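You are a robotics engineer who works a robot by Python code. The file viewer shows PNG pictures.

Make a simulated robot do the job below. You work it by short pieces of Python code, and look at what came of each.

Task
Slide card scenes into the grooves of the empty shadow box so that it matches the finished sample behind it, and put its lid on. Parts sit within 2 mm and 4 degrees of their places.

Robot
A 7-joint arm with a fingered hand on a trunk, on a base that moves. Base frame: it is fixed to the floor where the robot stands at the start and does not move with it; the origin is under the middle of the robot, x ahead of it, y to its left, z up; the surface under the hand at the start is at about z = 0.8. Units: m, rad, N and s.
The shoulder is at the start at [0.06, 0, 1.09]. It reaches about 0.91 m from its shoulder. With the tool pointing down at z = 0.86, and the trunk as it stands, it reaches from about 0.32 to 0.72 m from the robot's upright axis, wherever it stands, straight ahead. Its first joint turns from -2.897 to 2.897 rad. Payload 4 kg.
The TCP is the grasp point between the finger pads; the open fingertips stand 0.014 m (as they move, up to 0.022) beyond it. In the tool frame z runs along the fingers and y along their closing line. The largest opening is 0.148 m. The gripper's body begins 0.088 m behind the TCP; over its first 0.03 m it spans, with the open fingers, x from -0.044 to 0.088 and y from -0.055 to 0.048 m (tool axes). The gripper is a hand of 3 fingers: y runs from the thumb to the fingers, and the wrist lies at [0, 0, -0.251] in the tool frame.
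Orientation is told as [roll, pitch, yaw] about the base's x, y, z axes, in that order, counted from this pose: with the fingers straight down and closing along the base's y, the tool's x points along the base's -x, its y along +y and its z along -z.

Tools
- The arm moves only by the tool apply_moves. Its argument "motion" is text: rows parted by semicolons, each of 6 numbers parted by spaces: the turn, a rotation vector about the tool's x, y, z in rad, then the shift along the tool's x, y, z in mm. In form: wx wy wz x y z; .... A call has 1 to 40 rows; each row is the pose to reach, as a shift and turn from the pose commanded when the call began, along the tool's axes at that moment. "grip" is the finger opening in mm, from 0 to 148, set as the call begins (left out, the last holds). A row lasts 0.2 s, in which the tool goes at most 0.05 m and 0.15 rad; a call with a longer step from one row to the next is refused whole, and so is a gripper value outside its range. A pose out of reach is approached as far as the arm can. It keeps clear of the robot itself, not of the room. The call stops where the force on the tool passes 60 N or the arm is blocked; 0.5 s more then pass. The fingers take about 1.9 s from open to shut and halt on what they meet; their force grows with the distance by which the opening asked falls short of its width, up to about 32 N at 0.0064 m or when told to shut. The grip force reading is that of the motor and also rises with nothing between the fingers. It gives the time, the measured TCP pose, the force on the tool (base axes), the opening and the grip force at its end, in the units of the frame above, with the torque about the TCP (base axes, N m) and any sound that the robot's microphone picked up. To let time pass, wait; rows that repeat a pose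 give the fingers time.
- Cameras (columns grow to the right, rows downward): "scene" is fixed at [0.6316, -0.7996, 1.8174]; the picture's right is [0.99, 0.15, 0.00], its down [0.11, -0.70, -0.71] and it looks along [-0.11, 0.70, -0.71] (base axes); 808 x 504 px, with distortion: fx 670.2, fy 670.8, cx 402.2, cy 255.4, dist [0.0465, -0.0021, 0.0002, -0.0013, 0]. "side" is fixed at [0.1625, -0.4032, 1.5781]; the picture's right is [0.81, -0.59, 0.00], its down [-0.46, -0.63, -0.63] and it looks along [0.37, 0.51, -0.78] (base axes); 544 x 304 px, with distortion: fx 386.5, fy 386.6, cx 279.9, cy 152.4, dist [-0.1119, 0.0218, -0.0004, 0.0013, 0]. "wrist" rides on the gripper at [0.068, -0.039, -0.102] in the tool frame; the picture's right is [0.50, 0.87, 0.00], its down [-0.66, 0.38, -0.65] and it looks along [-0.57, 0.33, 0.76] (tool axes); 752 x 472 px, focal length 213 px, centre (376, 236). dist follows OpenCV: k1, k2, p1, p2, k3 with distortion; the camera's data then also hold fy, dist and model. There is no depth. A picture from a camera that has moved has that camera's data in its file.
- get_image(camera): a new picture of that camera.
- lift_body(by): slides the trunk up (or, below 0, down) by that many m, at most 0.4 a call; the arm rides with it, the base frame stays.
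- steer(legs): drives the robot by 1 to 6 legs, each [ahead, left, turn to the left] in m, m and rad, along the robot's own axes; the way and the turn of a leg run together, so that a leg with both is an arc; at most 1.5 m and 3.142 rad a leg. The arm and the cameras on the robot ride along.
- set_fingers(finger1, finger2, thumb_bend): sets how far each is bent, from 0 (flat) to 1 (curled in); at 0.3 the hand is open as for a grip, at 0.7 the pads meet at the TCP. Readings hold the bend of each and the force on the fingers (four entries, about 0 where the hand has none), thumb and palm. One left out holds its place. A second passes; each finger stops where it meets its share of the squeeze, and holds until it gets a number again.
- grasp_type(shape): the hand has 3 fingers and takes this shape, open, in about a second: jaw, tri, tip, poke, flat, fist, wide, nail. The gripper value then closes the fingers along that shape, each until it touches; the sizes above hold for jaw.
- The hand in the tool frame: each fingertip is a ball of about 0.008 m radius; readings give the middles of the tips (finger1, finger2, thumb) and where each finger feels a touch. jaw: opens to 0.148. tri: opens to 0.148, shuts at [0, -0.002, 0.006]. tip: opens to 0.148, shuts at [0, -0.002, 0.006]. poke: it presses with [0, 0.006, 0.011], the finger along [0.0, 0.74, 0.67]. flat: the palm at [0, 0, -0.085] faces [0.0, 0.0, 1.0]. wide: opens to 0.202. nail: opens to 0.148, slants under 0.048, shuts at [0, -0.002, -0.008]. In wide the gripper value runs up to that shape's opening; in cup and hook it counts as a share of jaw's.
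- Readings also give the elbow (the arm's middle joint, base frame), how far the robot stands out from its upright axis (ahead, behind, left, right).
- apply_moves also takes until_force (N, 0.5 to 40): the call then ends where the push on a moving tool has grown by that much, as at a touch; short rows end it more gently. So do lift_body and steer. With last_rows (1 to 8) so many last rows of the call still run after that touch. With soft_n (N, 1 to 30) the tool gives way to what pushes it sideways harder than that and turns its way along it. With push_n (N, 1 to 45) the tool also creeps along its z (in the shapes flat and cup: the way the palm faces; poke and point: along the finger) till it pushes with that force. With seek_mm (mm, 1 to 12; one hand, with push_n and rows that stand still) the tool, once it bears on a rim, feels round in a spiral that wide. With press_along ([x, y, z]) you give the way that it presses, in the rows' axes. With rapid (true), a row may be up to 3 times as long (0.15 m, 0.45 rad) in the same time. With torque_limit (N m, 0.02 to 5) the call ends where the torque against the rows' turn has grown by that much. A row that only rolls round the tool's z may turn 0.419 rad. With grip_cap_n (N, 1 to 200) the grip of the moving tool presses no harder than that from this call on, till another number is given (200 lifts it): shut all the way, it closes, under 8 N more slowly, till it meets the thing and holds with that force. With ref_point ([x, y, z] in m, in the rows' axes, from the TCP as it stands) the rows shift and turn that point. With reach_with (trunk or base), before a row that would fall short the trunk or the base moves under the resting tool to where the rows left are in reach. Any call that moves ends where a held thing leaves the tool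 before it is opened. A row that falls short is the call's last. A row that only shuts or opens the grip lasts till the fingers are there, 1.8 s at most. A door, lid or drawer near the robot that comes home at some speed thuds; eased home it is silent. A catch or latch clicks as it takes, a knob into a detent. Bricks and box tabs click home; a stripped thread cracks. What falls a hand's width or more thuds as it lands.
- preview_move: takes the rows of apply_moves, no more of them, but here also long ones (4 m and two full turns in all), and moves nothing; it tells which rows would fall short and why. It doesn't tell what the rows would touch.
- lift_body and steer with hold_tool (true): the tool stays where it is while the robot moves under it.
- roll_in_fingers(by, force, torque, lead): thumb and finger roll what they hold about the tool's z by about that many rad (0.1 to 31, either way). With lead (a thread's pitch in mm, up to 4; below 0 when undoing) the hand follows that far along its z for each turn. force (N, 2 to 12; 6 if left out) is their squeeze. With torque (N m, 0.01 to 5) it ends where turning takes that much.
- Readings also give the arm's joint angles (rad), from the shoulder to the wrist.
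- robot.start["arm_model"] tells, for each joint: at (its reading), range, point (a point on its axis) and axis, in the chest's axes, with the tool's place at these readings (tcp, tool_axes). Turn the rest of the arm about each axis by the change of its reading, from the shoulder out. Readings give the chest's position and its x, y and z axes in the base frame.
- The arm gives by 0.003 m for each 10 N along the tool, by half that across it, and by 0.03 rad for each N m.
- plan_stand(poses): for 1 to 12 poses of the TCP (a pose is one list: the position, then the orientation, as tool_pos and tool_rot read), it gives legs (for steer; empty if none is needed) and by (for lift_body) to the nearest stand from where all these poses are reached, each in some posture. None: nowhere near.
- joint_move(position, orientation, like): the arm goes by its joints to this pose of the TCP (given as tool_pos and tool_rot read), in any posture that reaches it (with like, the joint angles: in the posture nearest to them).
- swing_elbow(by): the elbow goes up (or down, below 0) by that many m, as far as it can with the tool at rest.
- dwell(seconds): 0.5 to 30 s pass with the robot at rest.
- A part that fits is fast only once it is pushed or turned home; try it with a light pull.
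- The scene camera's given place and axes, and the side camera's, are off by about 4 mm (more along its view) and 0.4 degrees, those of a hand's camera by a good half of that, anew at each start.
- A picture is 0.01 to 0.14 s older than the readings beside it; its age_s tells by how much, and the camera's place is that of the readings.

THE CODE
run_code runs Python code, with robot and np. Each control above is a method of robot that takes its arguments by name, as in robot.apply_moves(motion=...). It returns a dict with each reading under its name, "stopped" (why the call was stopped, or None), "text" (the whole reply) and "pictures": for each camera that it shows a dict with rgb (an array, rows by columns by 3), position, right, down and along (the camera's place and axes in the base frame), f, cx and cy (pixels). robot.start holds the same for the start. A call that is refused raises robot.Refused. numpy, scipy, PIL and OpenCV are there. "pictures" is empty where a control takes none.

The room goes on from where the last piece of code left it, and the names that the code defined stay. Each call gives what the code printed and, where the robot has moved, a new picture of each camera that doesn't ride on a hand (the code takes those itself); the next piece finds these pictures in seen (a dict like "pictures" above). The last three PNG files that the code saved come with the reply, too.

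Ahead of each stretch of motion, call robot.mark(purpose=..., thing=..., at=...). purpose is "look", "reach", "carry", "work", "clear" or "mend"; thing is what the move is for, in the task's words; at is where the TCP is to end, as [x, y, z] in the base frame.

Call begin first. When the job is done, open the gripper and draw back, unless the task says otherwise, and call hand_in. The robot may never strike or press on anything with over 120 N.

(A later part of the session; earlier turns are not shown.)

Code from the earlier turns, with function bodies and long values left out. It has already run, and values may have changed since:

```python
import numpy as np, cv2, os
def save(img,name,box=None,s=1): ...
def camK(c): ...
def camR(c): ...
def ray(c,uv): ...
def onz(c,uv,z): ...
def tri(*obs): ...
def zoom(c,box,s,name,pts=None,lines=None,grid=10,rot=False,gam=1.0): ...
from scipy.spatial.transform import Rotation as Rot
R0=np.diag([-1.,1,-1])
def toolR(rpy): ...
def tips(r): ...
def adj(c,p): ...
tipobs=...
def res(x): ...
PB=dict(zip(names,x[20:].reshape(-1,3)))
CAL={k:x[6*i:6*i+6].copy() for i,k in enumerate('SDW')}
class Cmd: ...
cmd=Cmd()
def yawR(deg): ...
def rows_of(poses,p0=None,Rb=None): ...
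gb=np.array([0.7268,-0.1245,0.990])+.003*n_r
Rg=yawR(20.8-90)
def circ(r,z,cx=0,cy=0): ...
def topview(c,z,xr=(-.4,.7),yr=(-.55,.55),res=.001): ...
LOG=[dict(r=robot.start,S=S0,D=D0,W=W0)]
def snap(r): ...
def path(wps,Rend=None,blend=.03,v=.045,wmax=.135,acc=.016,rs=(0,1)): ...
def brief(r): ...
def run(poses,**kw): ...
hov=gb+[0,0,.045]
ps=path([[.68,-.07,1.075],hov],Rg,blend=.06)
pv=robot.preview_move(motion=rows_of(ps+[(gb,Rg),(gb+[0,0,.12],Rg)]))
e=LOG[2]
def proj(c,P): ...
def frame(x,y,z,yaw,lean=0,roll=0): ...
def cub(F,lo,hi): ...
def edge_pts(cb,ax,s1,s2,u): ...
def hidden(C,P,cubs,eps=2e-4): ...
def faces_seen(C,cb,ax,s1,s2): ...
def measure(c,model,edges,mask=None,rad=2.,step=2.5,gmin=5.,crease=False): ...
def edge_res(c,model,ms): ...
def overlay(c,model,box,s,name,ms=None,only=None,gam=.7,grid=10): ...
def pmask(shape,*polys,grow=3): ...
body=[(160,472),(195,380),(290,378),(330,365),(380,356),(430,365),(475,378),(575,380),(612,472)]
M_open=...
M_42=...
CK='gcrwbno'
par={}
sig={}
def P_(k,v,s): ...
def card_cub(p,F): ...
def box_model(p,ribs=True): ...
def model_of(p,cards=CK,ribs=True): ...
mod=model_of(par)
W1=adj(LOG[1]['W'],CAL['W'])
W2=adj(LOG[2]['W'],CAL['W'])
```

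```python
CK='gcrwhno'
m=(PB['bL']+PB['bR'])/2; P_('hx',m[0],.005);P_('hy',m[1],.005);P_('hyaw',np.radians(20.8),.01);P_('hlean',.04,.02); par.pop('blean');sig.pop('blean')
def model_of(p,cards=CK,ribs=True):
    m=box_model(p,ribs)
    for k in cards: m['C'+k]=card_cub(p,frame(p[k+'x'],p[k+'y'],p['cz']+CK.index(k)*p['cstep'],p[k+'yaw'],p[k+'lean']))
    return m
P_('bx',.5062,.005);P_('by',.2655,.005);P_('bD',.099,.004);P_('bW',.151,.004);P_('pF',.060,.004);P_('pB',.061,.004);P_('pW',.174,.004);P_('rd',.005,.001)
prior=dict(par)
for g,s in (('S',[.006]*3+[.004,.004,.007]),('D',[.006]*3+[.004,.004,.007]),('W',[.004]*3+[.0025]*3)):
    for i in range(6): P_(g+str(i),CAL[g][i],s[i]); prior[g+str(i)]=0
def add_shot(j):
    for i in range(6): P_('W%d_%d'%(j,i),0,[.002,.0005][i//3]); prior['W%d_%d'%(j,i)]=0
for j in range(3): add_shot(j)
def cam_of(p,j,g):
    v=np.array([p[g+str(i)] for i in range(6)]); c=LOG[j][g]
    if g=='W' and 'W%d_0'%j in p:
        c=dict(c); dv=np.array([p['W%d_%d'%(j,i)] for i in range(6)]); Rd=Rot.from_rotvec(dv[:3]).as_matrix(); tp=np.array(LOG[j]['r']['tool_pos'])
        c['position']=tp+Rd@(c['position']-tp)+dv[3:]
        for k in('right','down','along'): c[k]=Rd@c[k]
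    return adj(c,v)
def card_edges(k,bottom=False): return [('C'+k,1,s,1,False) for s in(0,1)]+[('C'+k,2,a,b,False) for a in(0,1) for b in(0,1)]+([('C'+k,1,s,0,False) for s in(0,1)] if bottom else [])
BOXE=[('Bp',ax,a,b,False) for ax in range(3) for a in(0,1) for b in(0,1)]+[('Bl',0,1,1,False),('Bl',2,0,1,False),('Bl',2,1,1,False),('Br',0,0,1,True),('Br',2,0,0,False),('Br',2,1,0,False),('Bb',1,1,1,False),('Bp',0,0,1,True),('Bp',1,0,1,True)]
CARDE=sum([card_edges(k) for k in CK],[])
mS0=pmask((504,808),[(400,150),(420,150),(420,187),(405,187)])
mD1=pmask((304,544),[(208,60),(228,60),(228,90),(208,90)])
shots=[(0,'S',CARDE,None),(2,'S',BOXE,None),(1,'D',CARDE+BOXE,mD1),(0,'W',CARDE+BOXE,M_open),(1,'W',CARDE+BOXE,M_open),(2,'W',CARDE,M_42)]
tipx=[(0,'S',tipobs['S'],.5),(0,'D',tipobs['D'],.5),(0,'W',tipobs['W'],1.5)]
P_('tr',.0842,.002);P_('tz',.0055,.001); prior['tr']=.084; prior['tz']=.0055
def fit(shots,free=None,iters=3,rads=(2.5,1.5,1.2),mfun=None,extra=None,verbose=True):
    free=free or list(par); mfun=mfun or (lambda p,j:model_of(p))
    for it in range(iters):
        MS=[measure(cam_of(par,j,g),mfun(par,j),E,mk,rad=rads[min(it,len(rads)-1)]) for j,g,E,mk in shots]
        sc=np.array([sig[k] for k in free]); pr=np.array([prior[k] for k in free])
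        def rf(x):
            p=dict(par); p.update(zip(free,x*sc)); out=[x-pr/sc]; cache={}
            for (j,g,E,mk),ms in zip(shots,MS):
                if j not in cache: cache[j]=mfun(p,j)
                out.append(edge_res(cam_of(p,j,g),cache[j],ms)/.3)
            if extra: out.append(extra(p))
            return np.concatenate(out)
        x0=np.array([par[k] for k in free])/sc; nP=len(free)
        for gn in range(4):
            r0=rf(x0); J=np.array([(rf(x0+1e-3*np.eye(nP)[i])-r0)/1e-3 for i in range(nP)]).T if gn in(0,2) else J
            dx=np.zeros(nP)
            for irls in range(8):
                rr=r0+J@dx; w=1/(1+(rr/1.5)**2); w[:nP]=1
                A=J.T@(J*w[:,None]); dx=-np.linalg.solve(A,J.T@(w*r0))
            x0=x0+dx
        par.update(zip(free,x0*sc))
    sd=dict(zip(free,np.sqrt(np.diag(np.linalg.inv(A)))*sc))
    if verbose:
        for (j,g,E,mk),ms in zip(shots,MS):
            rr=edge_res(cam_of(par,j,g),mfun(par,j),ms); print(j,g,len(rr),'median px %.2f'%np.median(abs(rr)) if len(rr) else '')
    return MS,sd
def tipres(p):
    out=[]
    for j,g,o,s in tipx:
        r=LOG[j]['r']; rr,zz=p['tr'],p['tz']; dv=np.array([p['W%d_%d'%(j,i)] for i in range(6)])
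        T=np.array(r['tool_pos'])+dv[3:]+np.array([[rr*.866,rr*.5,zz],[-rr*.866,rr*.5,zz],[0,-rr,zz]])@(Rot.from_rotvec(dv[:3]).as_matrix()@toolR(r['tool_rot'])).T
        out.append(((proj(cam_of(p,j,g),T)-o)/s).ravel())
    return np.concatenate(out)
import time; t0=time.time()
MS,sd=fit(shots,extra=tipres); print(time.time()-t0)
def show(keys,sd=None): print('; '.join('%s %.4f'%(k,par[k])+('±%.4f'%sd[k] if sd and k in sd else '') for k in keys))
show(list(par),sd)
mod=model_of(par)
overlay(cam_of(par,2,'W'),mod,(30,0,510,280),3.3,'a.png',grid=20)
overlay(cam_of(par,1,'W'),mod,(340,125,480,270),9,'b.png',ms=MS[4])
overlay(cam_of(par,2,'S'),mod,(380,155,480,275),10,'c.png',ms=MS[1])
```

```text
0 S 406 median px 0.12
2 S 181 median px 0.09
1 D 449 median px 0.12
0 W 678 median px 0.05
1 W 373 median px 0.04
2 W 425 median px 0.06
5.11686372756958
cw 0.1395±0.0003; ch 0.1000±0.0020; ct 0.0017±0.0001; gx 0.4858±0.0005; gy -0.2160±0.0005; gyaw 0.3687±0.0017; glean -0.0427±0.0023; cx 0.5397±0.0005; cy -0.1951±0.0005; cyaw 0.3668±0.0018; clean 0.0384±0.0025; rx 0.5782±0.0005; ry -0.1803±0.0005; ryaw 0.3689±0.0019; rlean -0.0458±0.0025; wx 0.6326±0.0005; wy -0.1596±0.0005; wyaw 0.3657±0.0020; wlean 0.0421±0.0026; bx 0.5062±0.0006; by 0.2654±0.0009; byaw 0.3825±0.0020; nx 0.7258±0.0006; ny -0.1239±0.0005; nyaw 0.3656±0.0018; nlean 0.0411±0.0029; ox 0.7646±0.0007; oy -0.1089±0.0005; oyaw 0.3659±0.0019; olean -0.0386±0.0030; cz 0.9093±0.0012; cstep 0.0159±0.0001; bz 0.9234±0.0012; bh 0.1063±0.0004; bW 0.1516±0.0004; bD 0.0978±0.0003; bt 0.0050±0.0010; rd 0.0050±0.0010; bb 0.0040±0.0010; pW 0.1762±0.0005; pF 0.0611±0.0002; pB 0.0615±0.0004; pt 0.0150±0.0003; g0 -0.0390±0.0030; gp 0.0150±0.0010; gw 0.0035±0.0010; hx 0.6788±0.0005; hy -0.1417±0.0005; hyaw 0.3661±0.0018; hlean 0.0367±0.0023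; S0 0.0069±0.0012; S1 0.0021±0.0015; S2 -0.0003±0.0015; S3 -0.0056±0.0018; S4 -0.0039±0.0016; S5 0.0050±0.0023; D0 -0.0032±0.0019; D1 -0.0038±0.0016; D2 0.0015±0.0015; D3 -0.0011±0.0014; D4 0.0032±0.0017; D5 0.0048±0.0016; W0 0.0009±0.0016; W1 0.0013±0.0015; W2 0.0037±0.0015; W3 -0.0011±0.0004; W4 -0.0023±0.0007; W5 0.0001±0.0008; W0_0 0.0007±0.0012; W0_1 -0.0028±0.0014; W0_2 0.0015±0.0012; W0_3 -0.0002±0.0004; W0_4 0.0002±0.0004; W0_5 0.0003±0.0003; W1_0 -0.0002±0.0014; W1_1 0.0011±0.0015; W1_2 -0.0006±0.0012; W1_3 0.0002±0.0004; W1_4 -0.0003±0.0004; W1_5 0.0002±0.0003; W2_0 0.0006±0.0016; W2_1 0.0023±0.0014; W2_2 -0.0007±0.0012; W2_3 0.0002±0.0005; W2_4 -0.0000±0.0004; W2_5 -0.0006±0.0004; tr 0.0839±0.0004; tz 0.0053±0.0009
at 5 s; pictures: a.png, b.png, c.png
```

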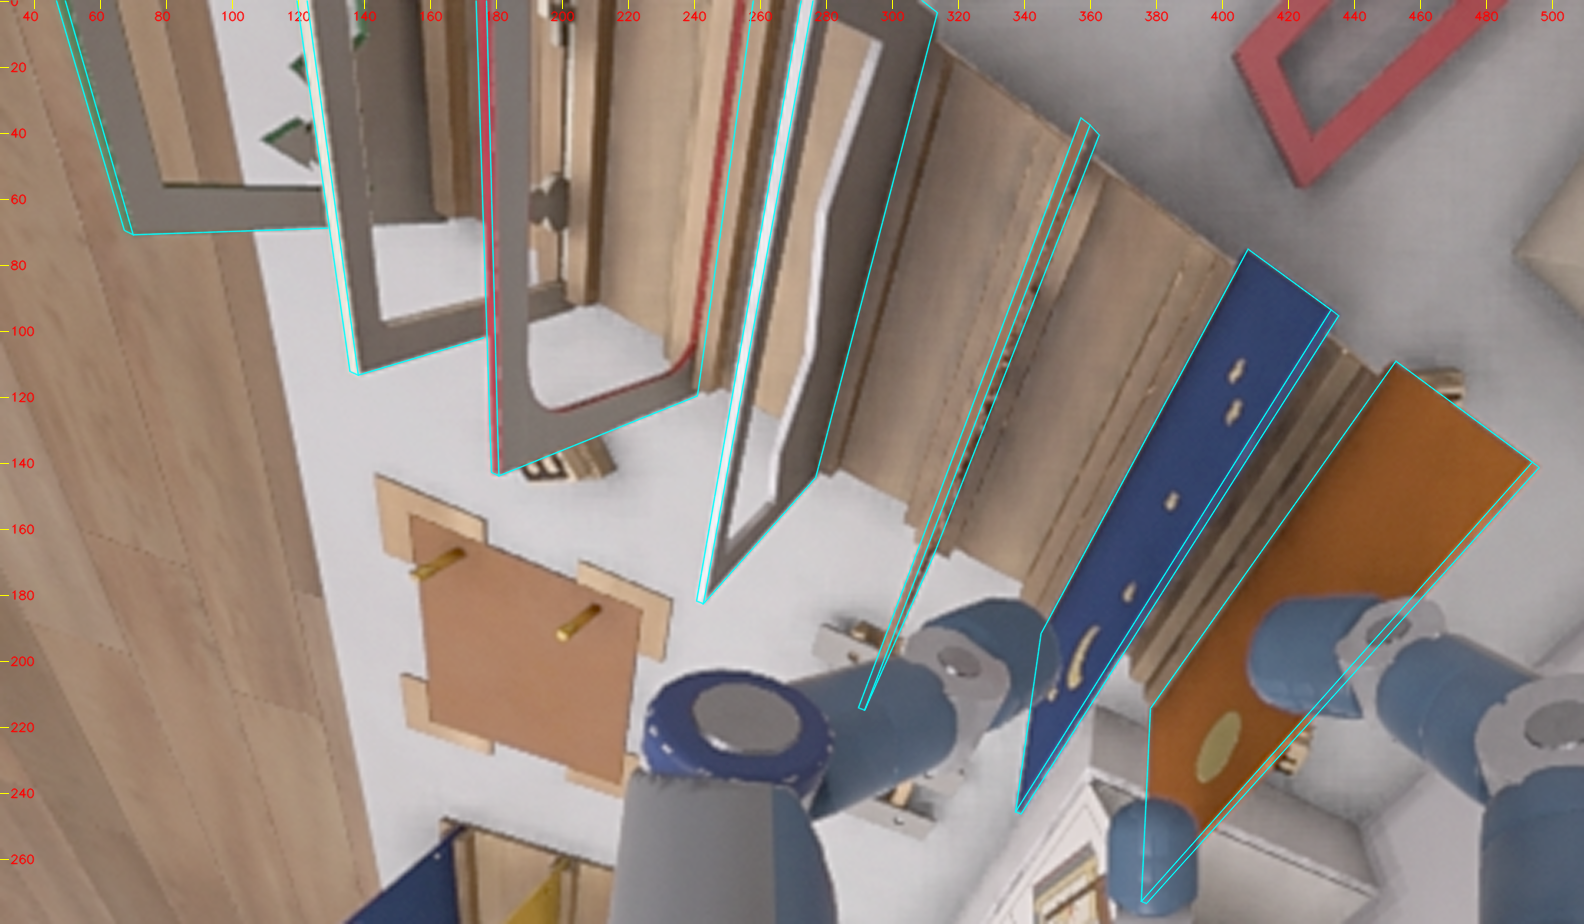

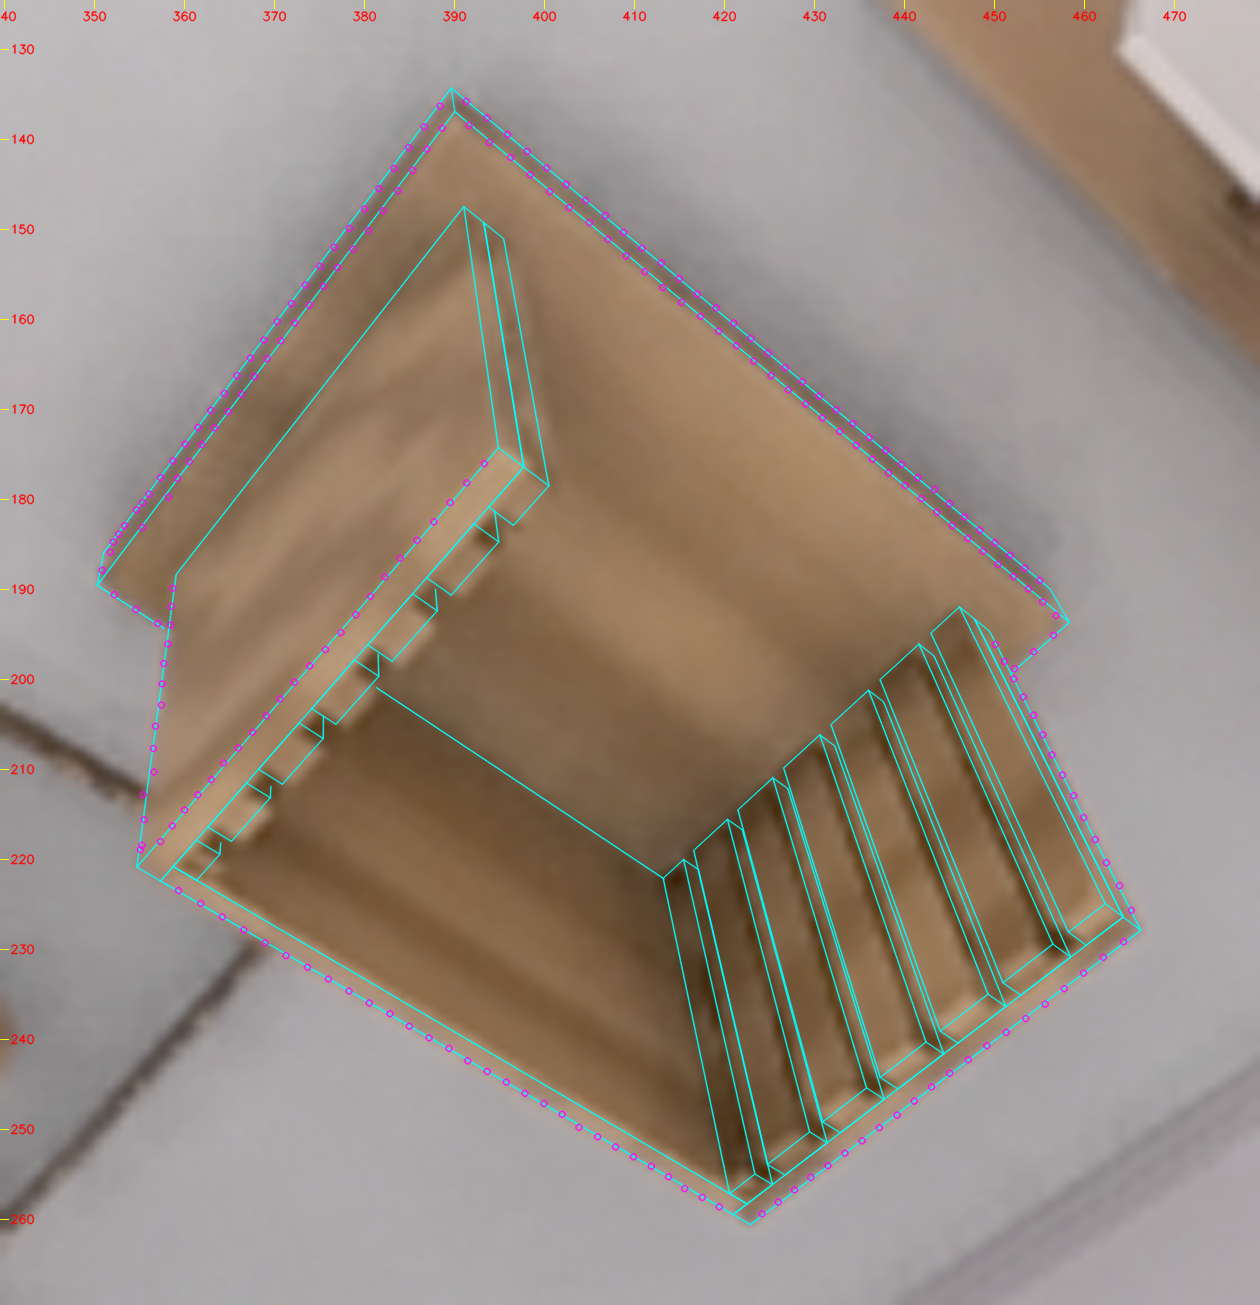

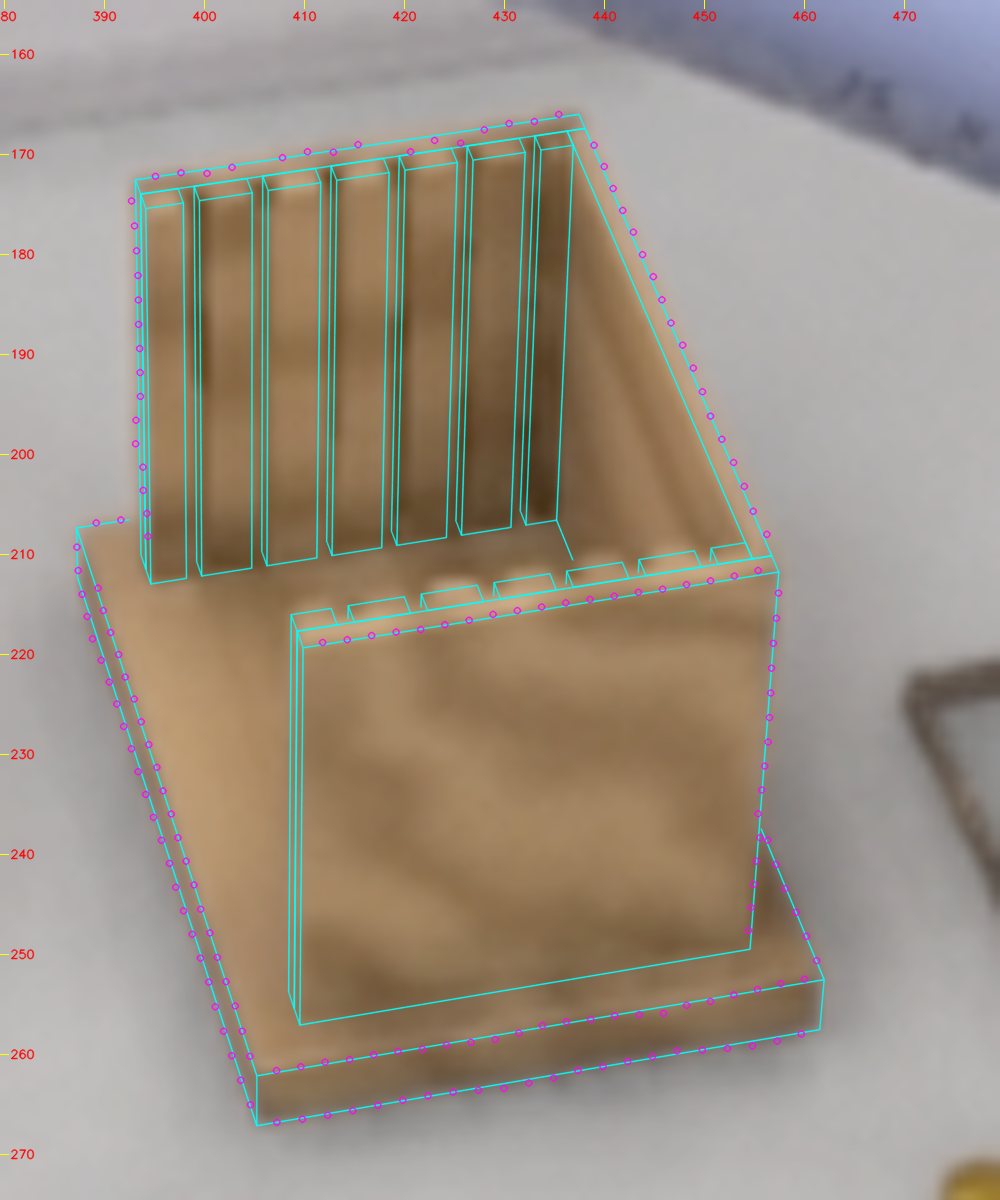

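```python
def onplane(c,uv,F,ax=0,val=0):
    v=F[1].T@ray(c,uv); o=F[1].T@(c['position']-F[0]); return o+v*(val-o[ax])/v[ax]
def cardF(k,p=None):
    p=p or par; return frame(p[k+'x'],p[k+'y'],p['cz']+CK.index(k)*p['cstep'],p[k+'yaw'],p[k+'lean'])
c=cam_of(par,2,'W')
print('green',onplane(c,(79.3,56.3),cardF('g'),0,.001),onplane(c,(66,0),cardF('g'),0,.001),onplane(c,(165.5,67),cardF('g'),0,.001))
print('cream',onplane(c,(145.5,99),cardF('c'),0,.001),onplane(c,(135,0),cardF('c'),0,.001),onplane(c,(204,92.5),cardF('c'),0,.001))
print('red',onplane(c,(189.8,60),cardF('r'),0,.001),onplane(c,(241.5,118.3),cardF('r'),0,.001))
c=cam_of(par,1,'W')
zoom(c,(0,0,200,150),7,'a.png',gam=.6)
overlay(c,mod,(0,0,200,150),7,'b.png')
overlay(cam_of(par,0,'S'),mod,(355,280,585,470),7,'c.png')
```

```text
green [ 0.001  -0.0589 -0.0099] [ 0.001  -0.0216 -0.0107] [ 0.001  -0.0692 -0.1007]
cream [ 0.001  -0.0593 -0.0097] [ 0.001   0.0086 -0.0103] [ 0.001  -0.0684 -0.101 ]
red [ 0.001  -0.0042 -0.011 ] [ 0.001  -0.0684 -0.1009]
at 5 s; pictures: a.png, b.png, c.png
```

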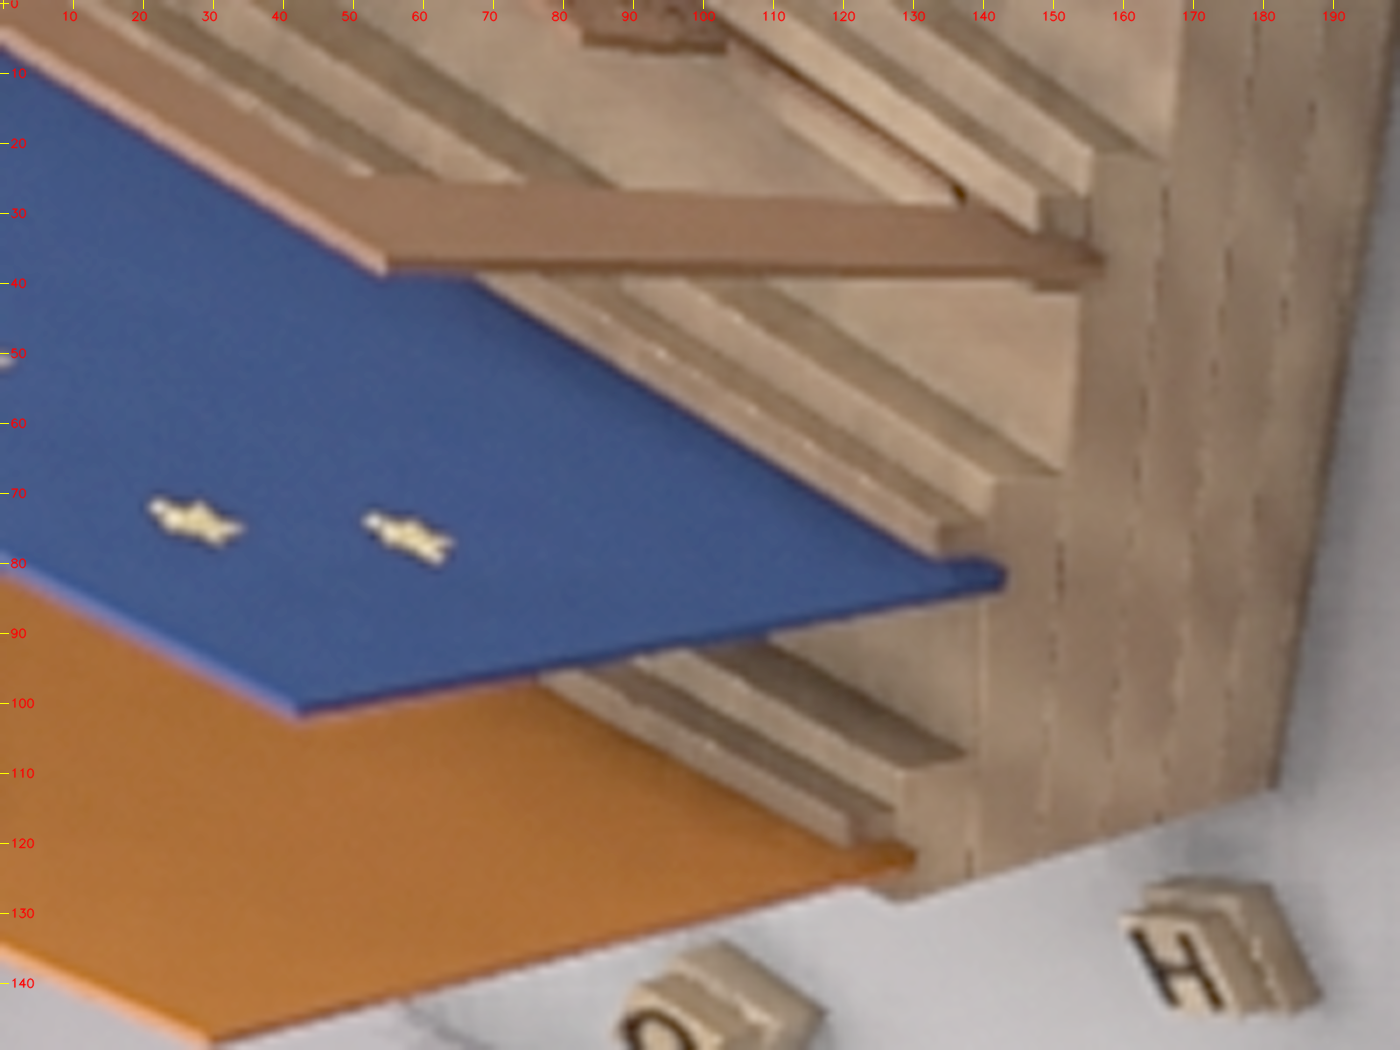

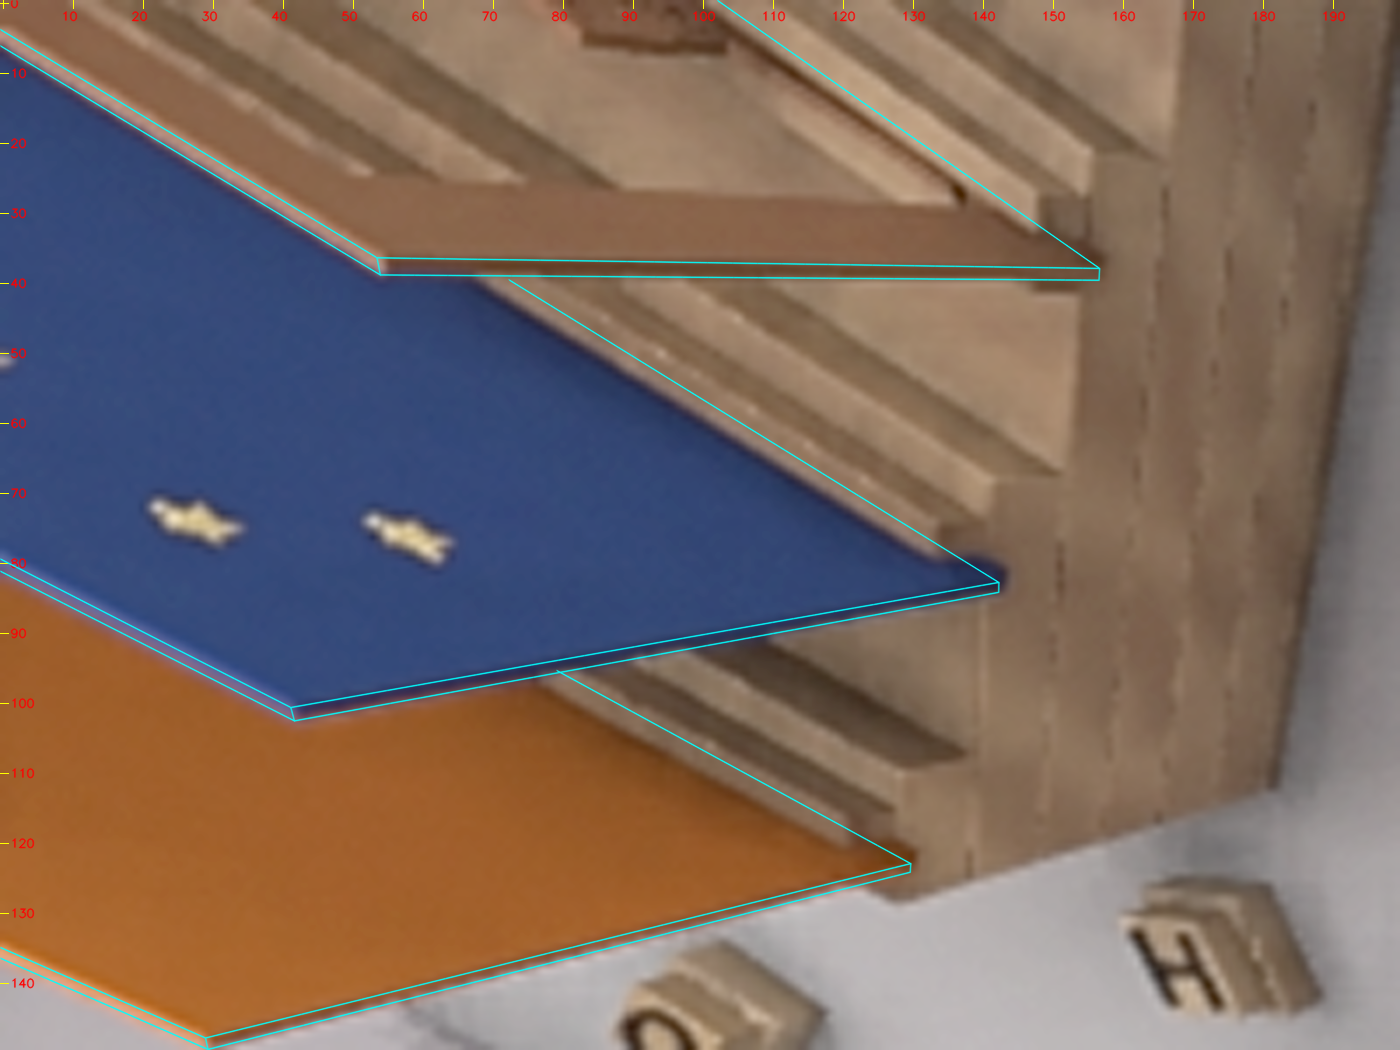

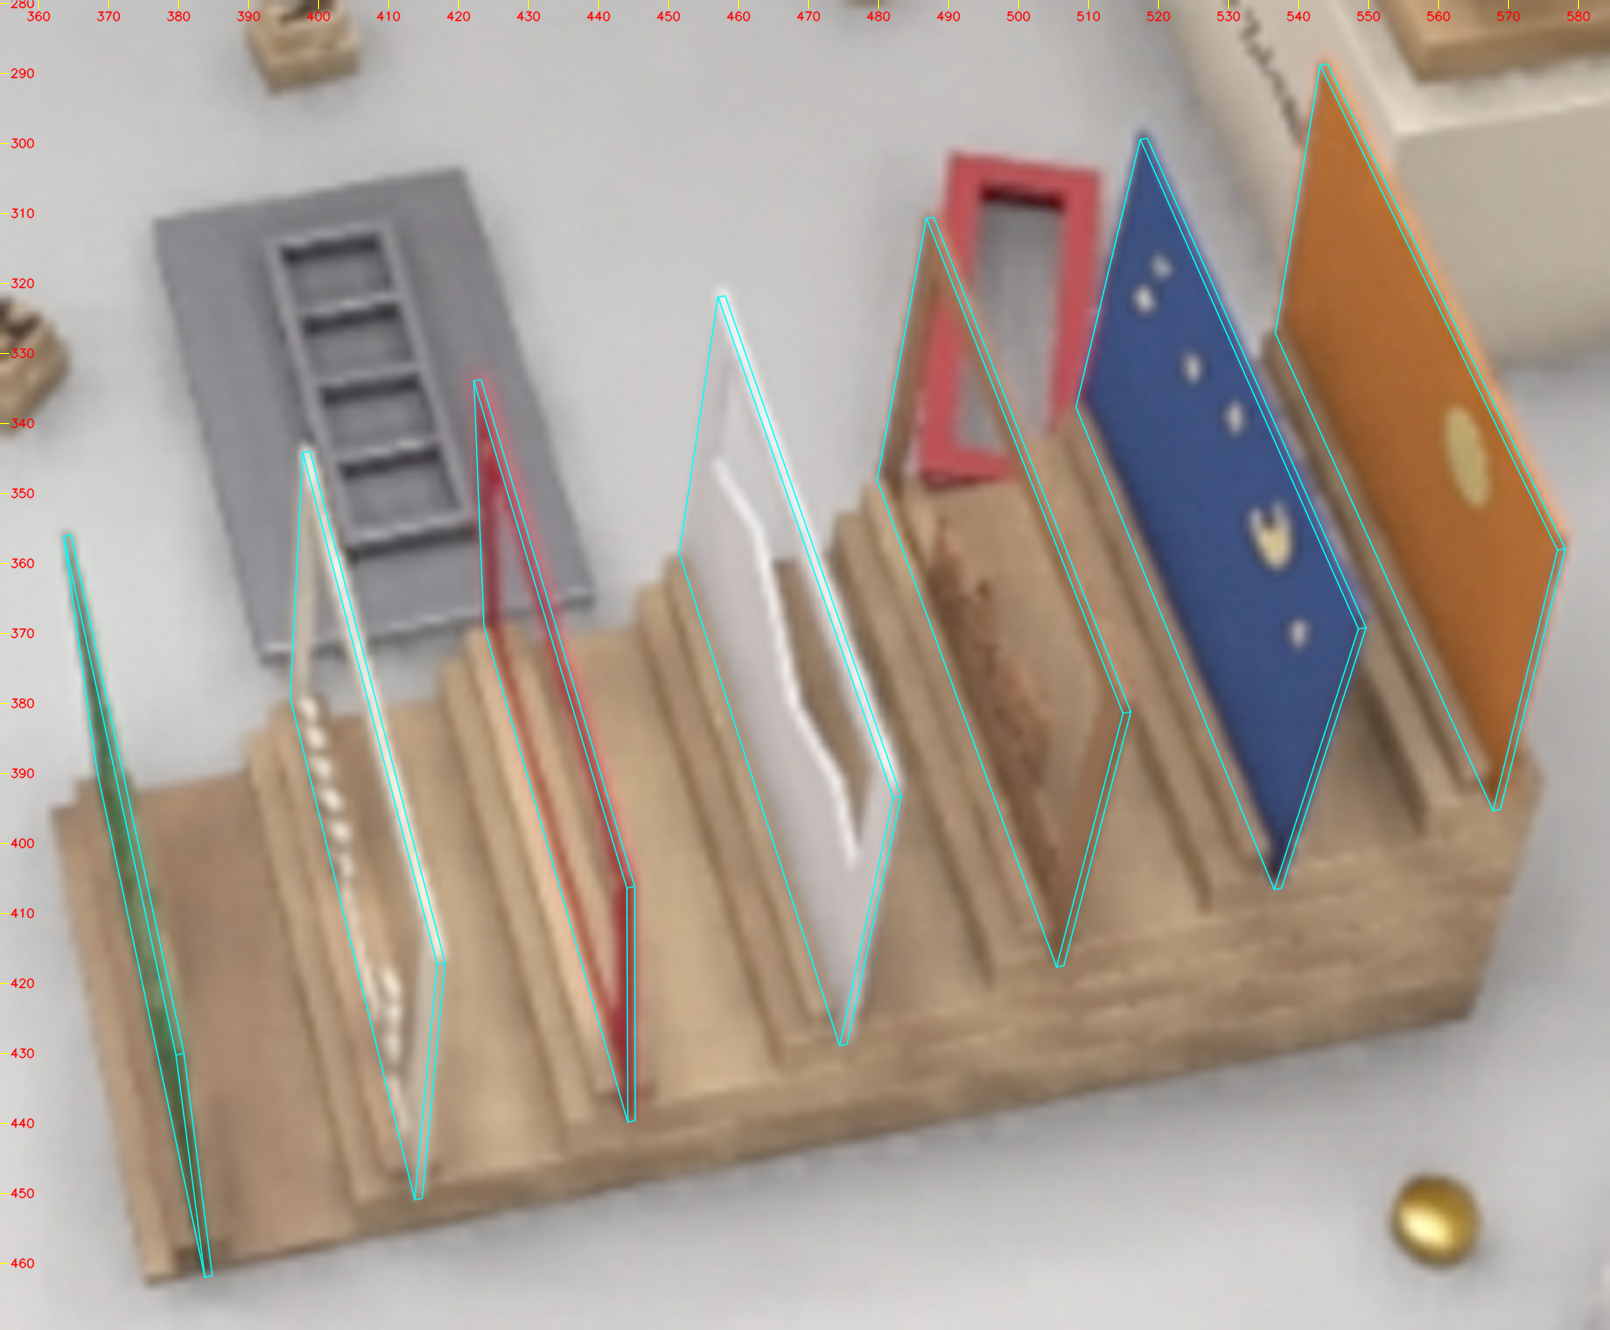

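```python
def est_pose(j):
    r=LOG[j]['r']; dv=np.array([par['W%d_%d'%(j,i)] for i in range(6)])
    return np.array(r['tool_pos'])+dv[3:], Rot.from_rotvec(dv[:3]).as_matrix()@toolR(r['tool_rot'])
def trust(j,a=.8,b=.5):
    p,R=est_pose(j); cmd.p=cmd.p+a*(p-cmd.p); cmd.R=cmd.R@Rot.from_rotvec(b*Rot.from_matrix(cmd.R.T@R).as_rotvec()).as_matrix()
RY=np.mean([par[k+'yaw'] for k in CK]); n_r=np.array([np.cos(RY),np.sin(RY),0]); Rg=toolR([0,0,RY-np.pi/2])
def grasp_pt(k,depth=.005):
    o,R=cardF(k); b=o+R@[0,0,-.094]
    return np.array([b[0],b[1],o[2]-depth+.006])+.003*n_r
GP={k:grasp_pt(k) for k in CK}; print(GP,[GP[k]@n_r for k in CK])
trust(2)
robot.mark(purpose='reach',thing='blue night-sky card',at=[float(v) for v in GP['n']])
r=run(path([GP['n']],Rg,v=.02,acc=.008)); brief(r)
r=run([(cmd.p,cmd.R)],grip=0,grip_cap_n=12); print(r['text']); brief(r)
e=snap(r); add_shot(len(LOG)-1); save(e['W']['rgb'],'w.png',s=2)
zoom(e['S'],(480,260,600,420),8,'c.png',gam=.8)
```

```text
{'g': array([ 0.4924, -0.2134,  0.9103]), 'c': array([ 0.5391, -0.1953,  0.9262]), 'r': array([ 0.585 , -0.1776,  0.9421]), 'w': array([ 0.6317, -0.1599,  0.958 ]), 'h': array([ 0.6784, -0.1419,  0.9739]), 'n': array([ 0.725 , -0.1242,  0.9898]), 'o': array([ 0.7708, -0.1065,  1.0057])} [np.float64(0.38308212273053277), np.float64(0.43319218494667594), np.float64(0.48241527908155485), np.float64(0.5323694270427572), np.float64(0.5823883470036566), np.float64(0.6322001895667302), np.float64(0.6813392812796945)]
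{'stopped': None, 't': 6.7, 'tool_pos': [0.7251, -0.1268, 0.9903], 'tool_rot': [0.003, -0.001, -1.205], 'ft_force': [0.6, -0.4, 0.3], 'moment': [0.0, -0.01, -0.01], 'grip_width': 0.0425, 'finger_force': 0.1, 'finger forces': [0.1, 0.0, 0.0, 0.1, 0.0, 0.0], 'fingertips': [[0.0256, 0.0142, 0.0066], [-0.0252, 0.0137, 0.0066], [-0.0003, -0.0291, 0.0052]], 'joint angles': [0.435, 0.637, -0.182, 1.36, 0.12, 1.154, -0.49]}
cmd [ 0.725  -0.1242  0.9898] [ 0.     0.    -1.204] err mm [ 0.1292 -2.6143  0.5356]
t: 8.6
tool_pos: [0.7251, -0.1269, 0.9901]
tool_rot: [0.003, -0.001, -1.205]
ft_force: [0.6, 0.0, -0.2]
mean force: [0.05, -0.16, -0.05]
moment: [0.02, 0.03, 0.0]
grip_width: 0.0035
finger_force: 7.4
shape: jaw
bend: [0.68, 0.69, 0.69]
finger forces: [0.2, 1.1, 0.0, 0.0, 1.2, 0.0]
fingertips: [[0.0115, 0.0056, 0.0065], [-0.0066, 0.0047, 0.0076], [-0.0005, -0.011, 0.0059]]
touch: [-, [-0.0072, -0.0027, 0.0072], [0.0001, -0.0048, 0.0064]]
joint angles: [0.435, 0.637, -0.182, 1.36, 0.12, 1.152, -0.49]
elbow: [0.4159, -0.094, 1.3378]
joints allow a turn about the tool's z of: [4.014, -3.142]
trunk travel left (down, up): [-0.525, 0.065]
robot x, y, heading: [0.1375, -0.1342, 0.494]
stands out: [0.572, 0.34, 0.327, 0.334]
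chest position: [0.1348, -0.1304, 1.0903]
chest axes: [[0.8756, 0.4831, -0.0001], [-0.4831, 0.8756, 0.0], [0.0001, 0.0, 1.0]]
{'stopped': None, 't': 8.6, 'tool_pos': [0.7251, -0.1269, 0.9901], 'tool_rot': [0.003, -0.001, -1.205], 'ft_force': [0.6, 0.0, -0.2], 'moment': [0.02, 0.03, 0.0], 'grip_width': 0.0035, 'finger_force': 7.4, 'finger forces': [0.2, 1.1, 0.0, 0.0, 1.2, 0.0], 'fingertips': [[0.0115, 0.0056, 0.0065], [-0.0066, 0.0047, 0.0076], [-0.0005, -0.011, 0.0059]], 'joint angles': [0.435, 0.637, -0.182, 1.36, 0.12, 1.152, -0.49]}
cmd [ 0.725  -0.1242  0.9898] [ 0.     0.    -1.204] err mm [ 0.1292 -2.7143  0.3356]
at 9 s; pictures: scene, side, w.png, c.png
```

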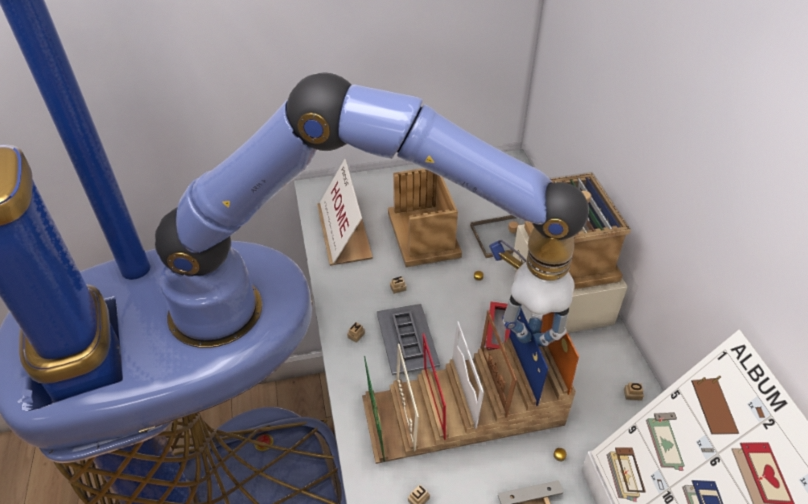

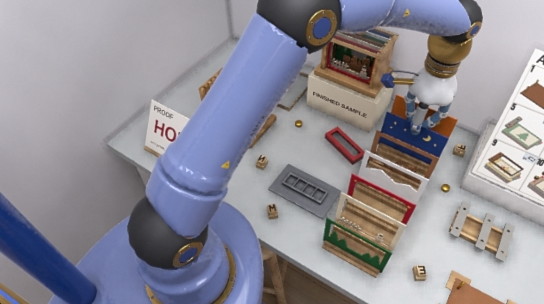

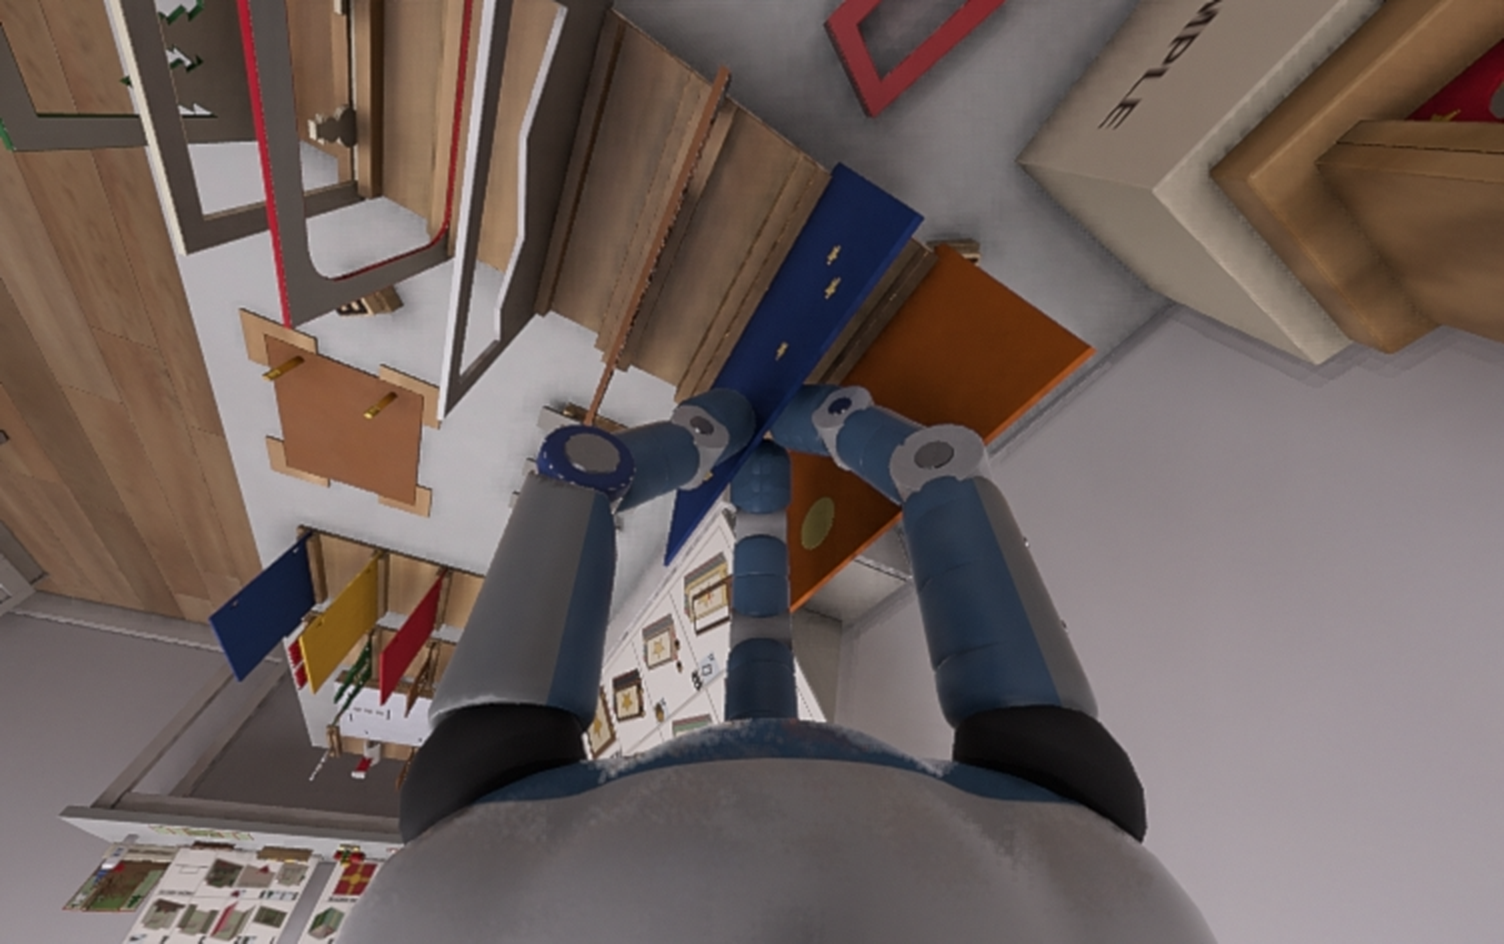

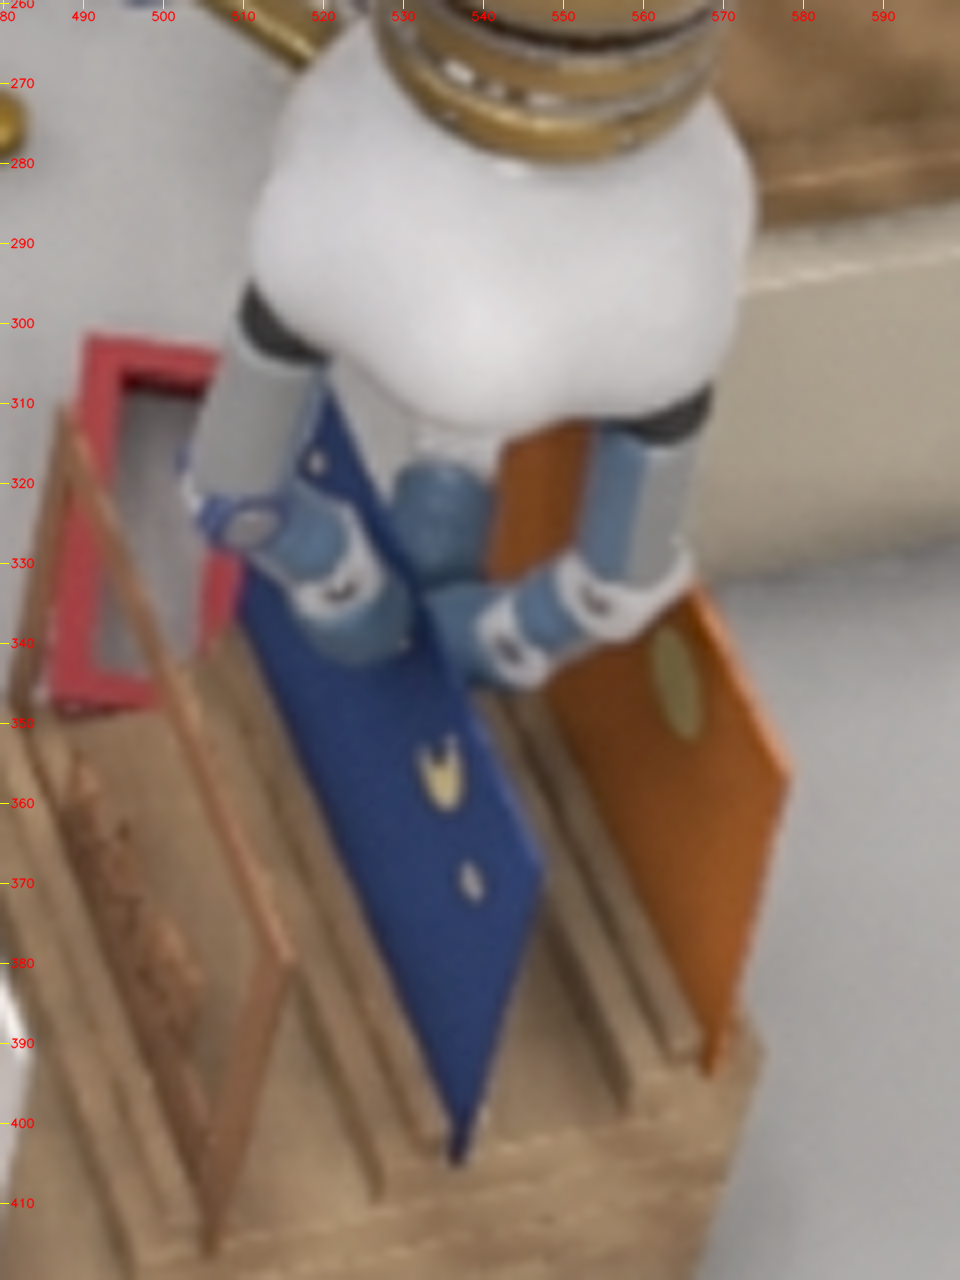

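```python
r=robot.dwell(seconds=.5); print(r['text'])
M_sh=pmask((472,752),body,[(268,228),(280,213),(300,212),(335,203),(350,195),(368,195),(378,210),(368,226),(340,245),(310,258),(293,380),(205,380),(215,352),(258,240)],
  [(385,215),(400,192),(430,192),(460,213),(485,212),(495,240),(550,358),(560,380),(475,380),(452,255),(415,235),(385,225)],[(365,240),(378,220),(395,225),(398,362),(362,362)])
CARDE2=sum([card_edges(k) for k in 'gcrwho'],[])
for i in range(3,6): sig['W3_%d'%i]=.001
MS,sd=fit([(3,'W',CARDE2,M_sh)],free=['W3_%d'%i for i in range(6)],rads=(4,2,1.2),mfun=lambda p,j:model_of(p,ribs=False)); show(['W3_%d'%i for i in range(6)],sd)
print(est_pose(3)[0],Rot.from_matrix(est_pose(3)[1]@R0).as_euler('xyz'))
overlay(cam_of(par,3,'W'),model_of(par),(280,20,560,300),5,'a.png')
```

```text
t: 9.1
tool_pos: [0.7243, -0.1251, 0.9896]
tool_rot: [0.002, -0.001, -1.205]
ft_force: [0.0, 0.7, -0.7]
mean force: [0.14, 0.17, 0.26]
moment: [-0.02, 0.01, 0.04]
grip_width: 0.0011
finger_force: 11.7
shape: jaw
bend: [0.7, 0.7, 0.7]
finger forces: [10.4, 11.5, 0.0, 0.1, 13.2, 0.0]
fingertips: [[0.0056, 0.0048, 0.0047], [-0.0054, 0.0049, 0.0045], [0.0, -0.0082, 0.0061]]
touch: [[0.0039, 0.002, 0.0046], [-0.003, 0.002, 0.0043], [0.0, -0.0017, 0.0059]]
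joint angles: [0.435, 0.639, -0.182, 1.361, 0.12, 1.152, -0.49]
elbow: [0.4169, -0.09, 1.3406]
trunk travel left (down, up): [-0.525, 0.065]
robot x, y, heading: [0.1375, -0.1342, 0.494]
stands out: [0.572, 0.34, 0.327, 0.334]
chest position: [0.1348, -0.1304, 1.0903]
chest axes: [[0.8756, 0.4831, -0.0001], [-0.4831, 0.8756, 0.0], [0.0001, 0.0, 1.0]]
3 W 343 median px 0.08
W3_0 0.0026±0.0008; W3_1 -0.0046±0.0008; W3_2 0.0040±0.0003; W3_3 -0.0001±0.0001; W3_4 0.0001±0.0001; W3_5 0.0023±0.0001
[ 0.725  -0.1268  0.9924] [ 0.0082 -0.0002 -1.2011]
at 9 s; pictures: scene, side, a.png
```

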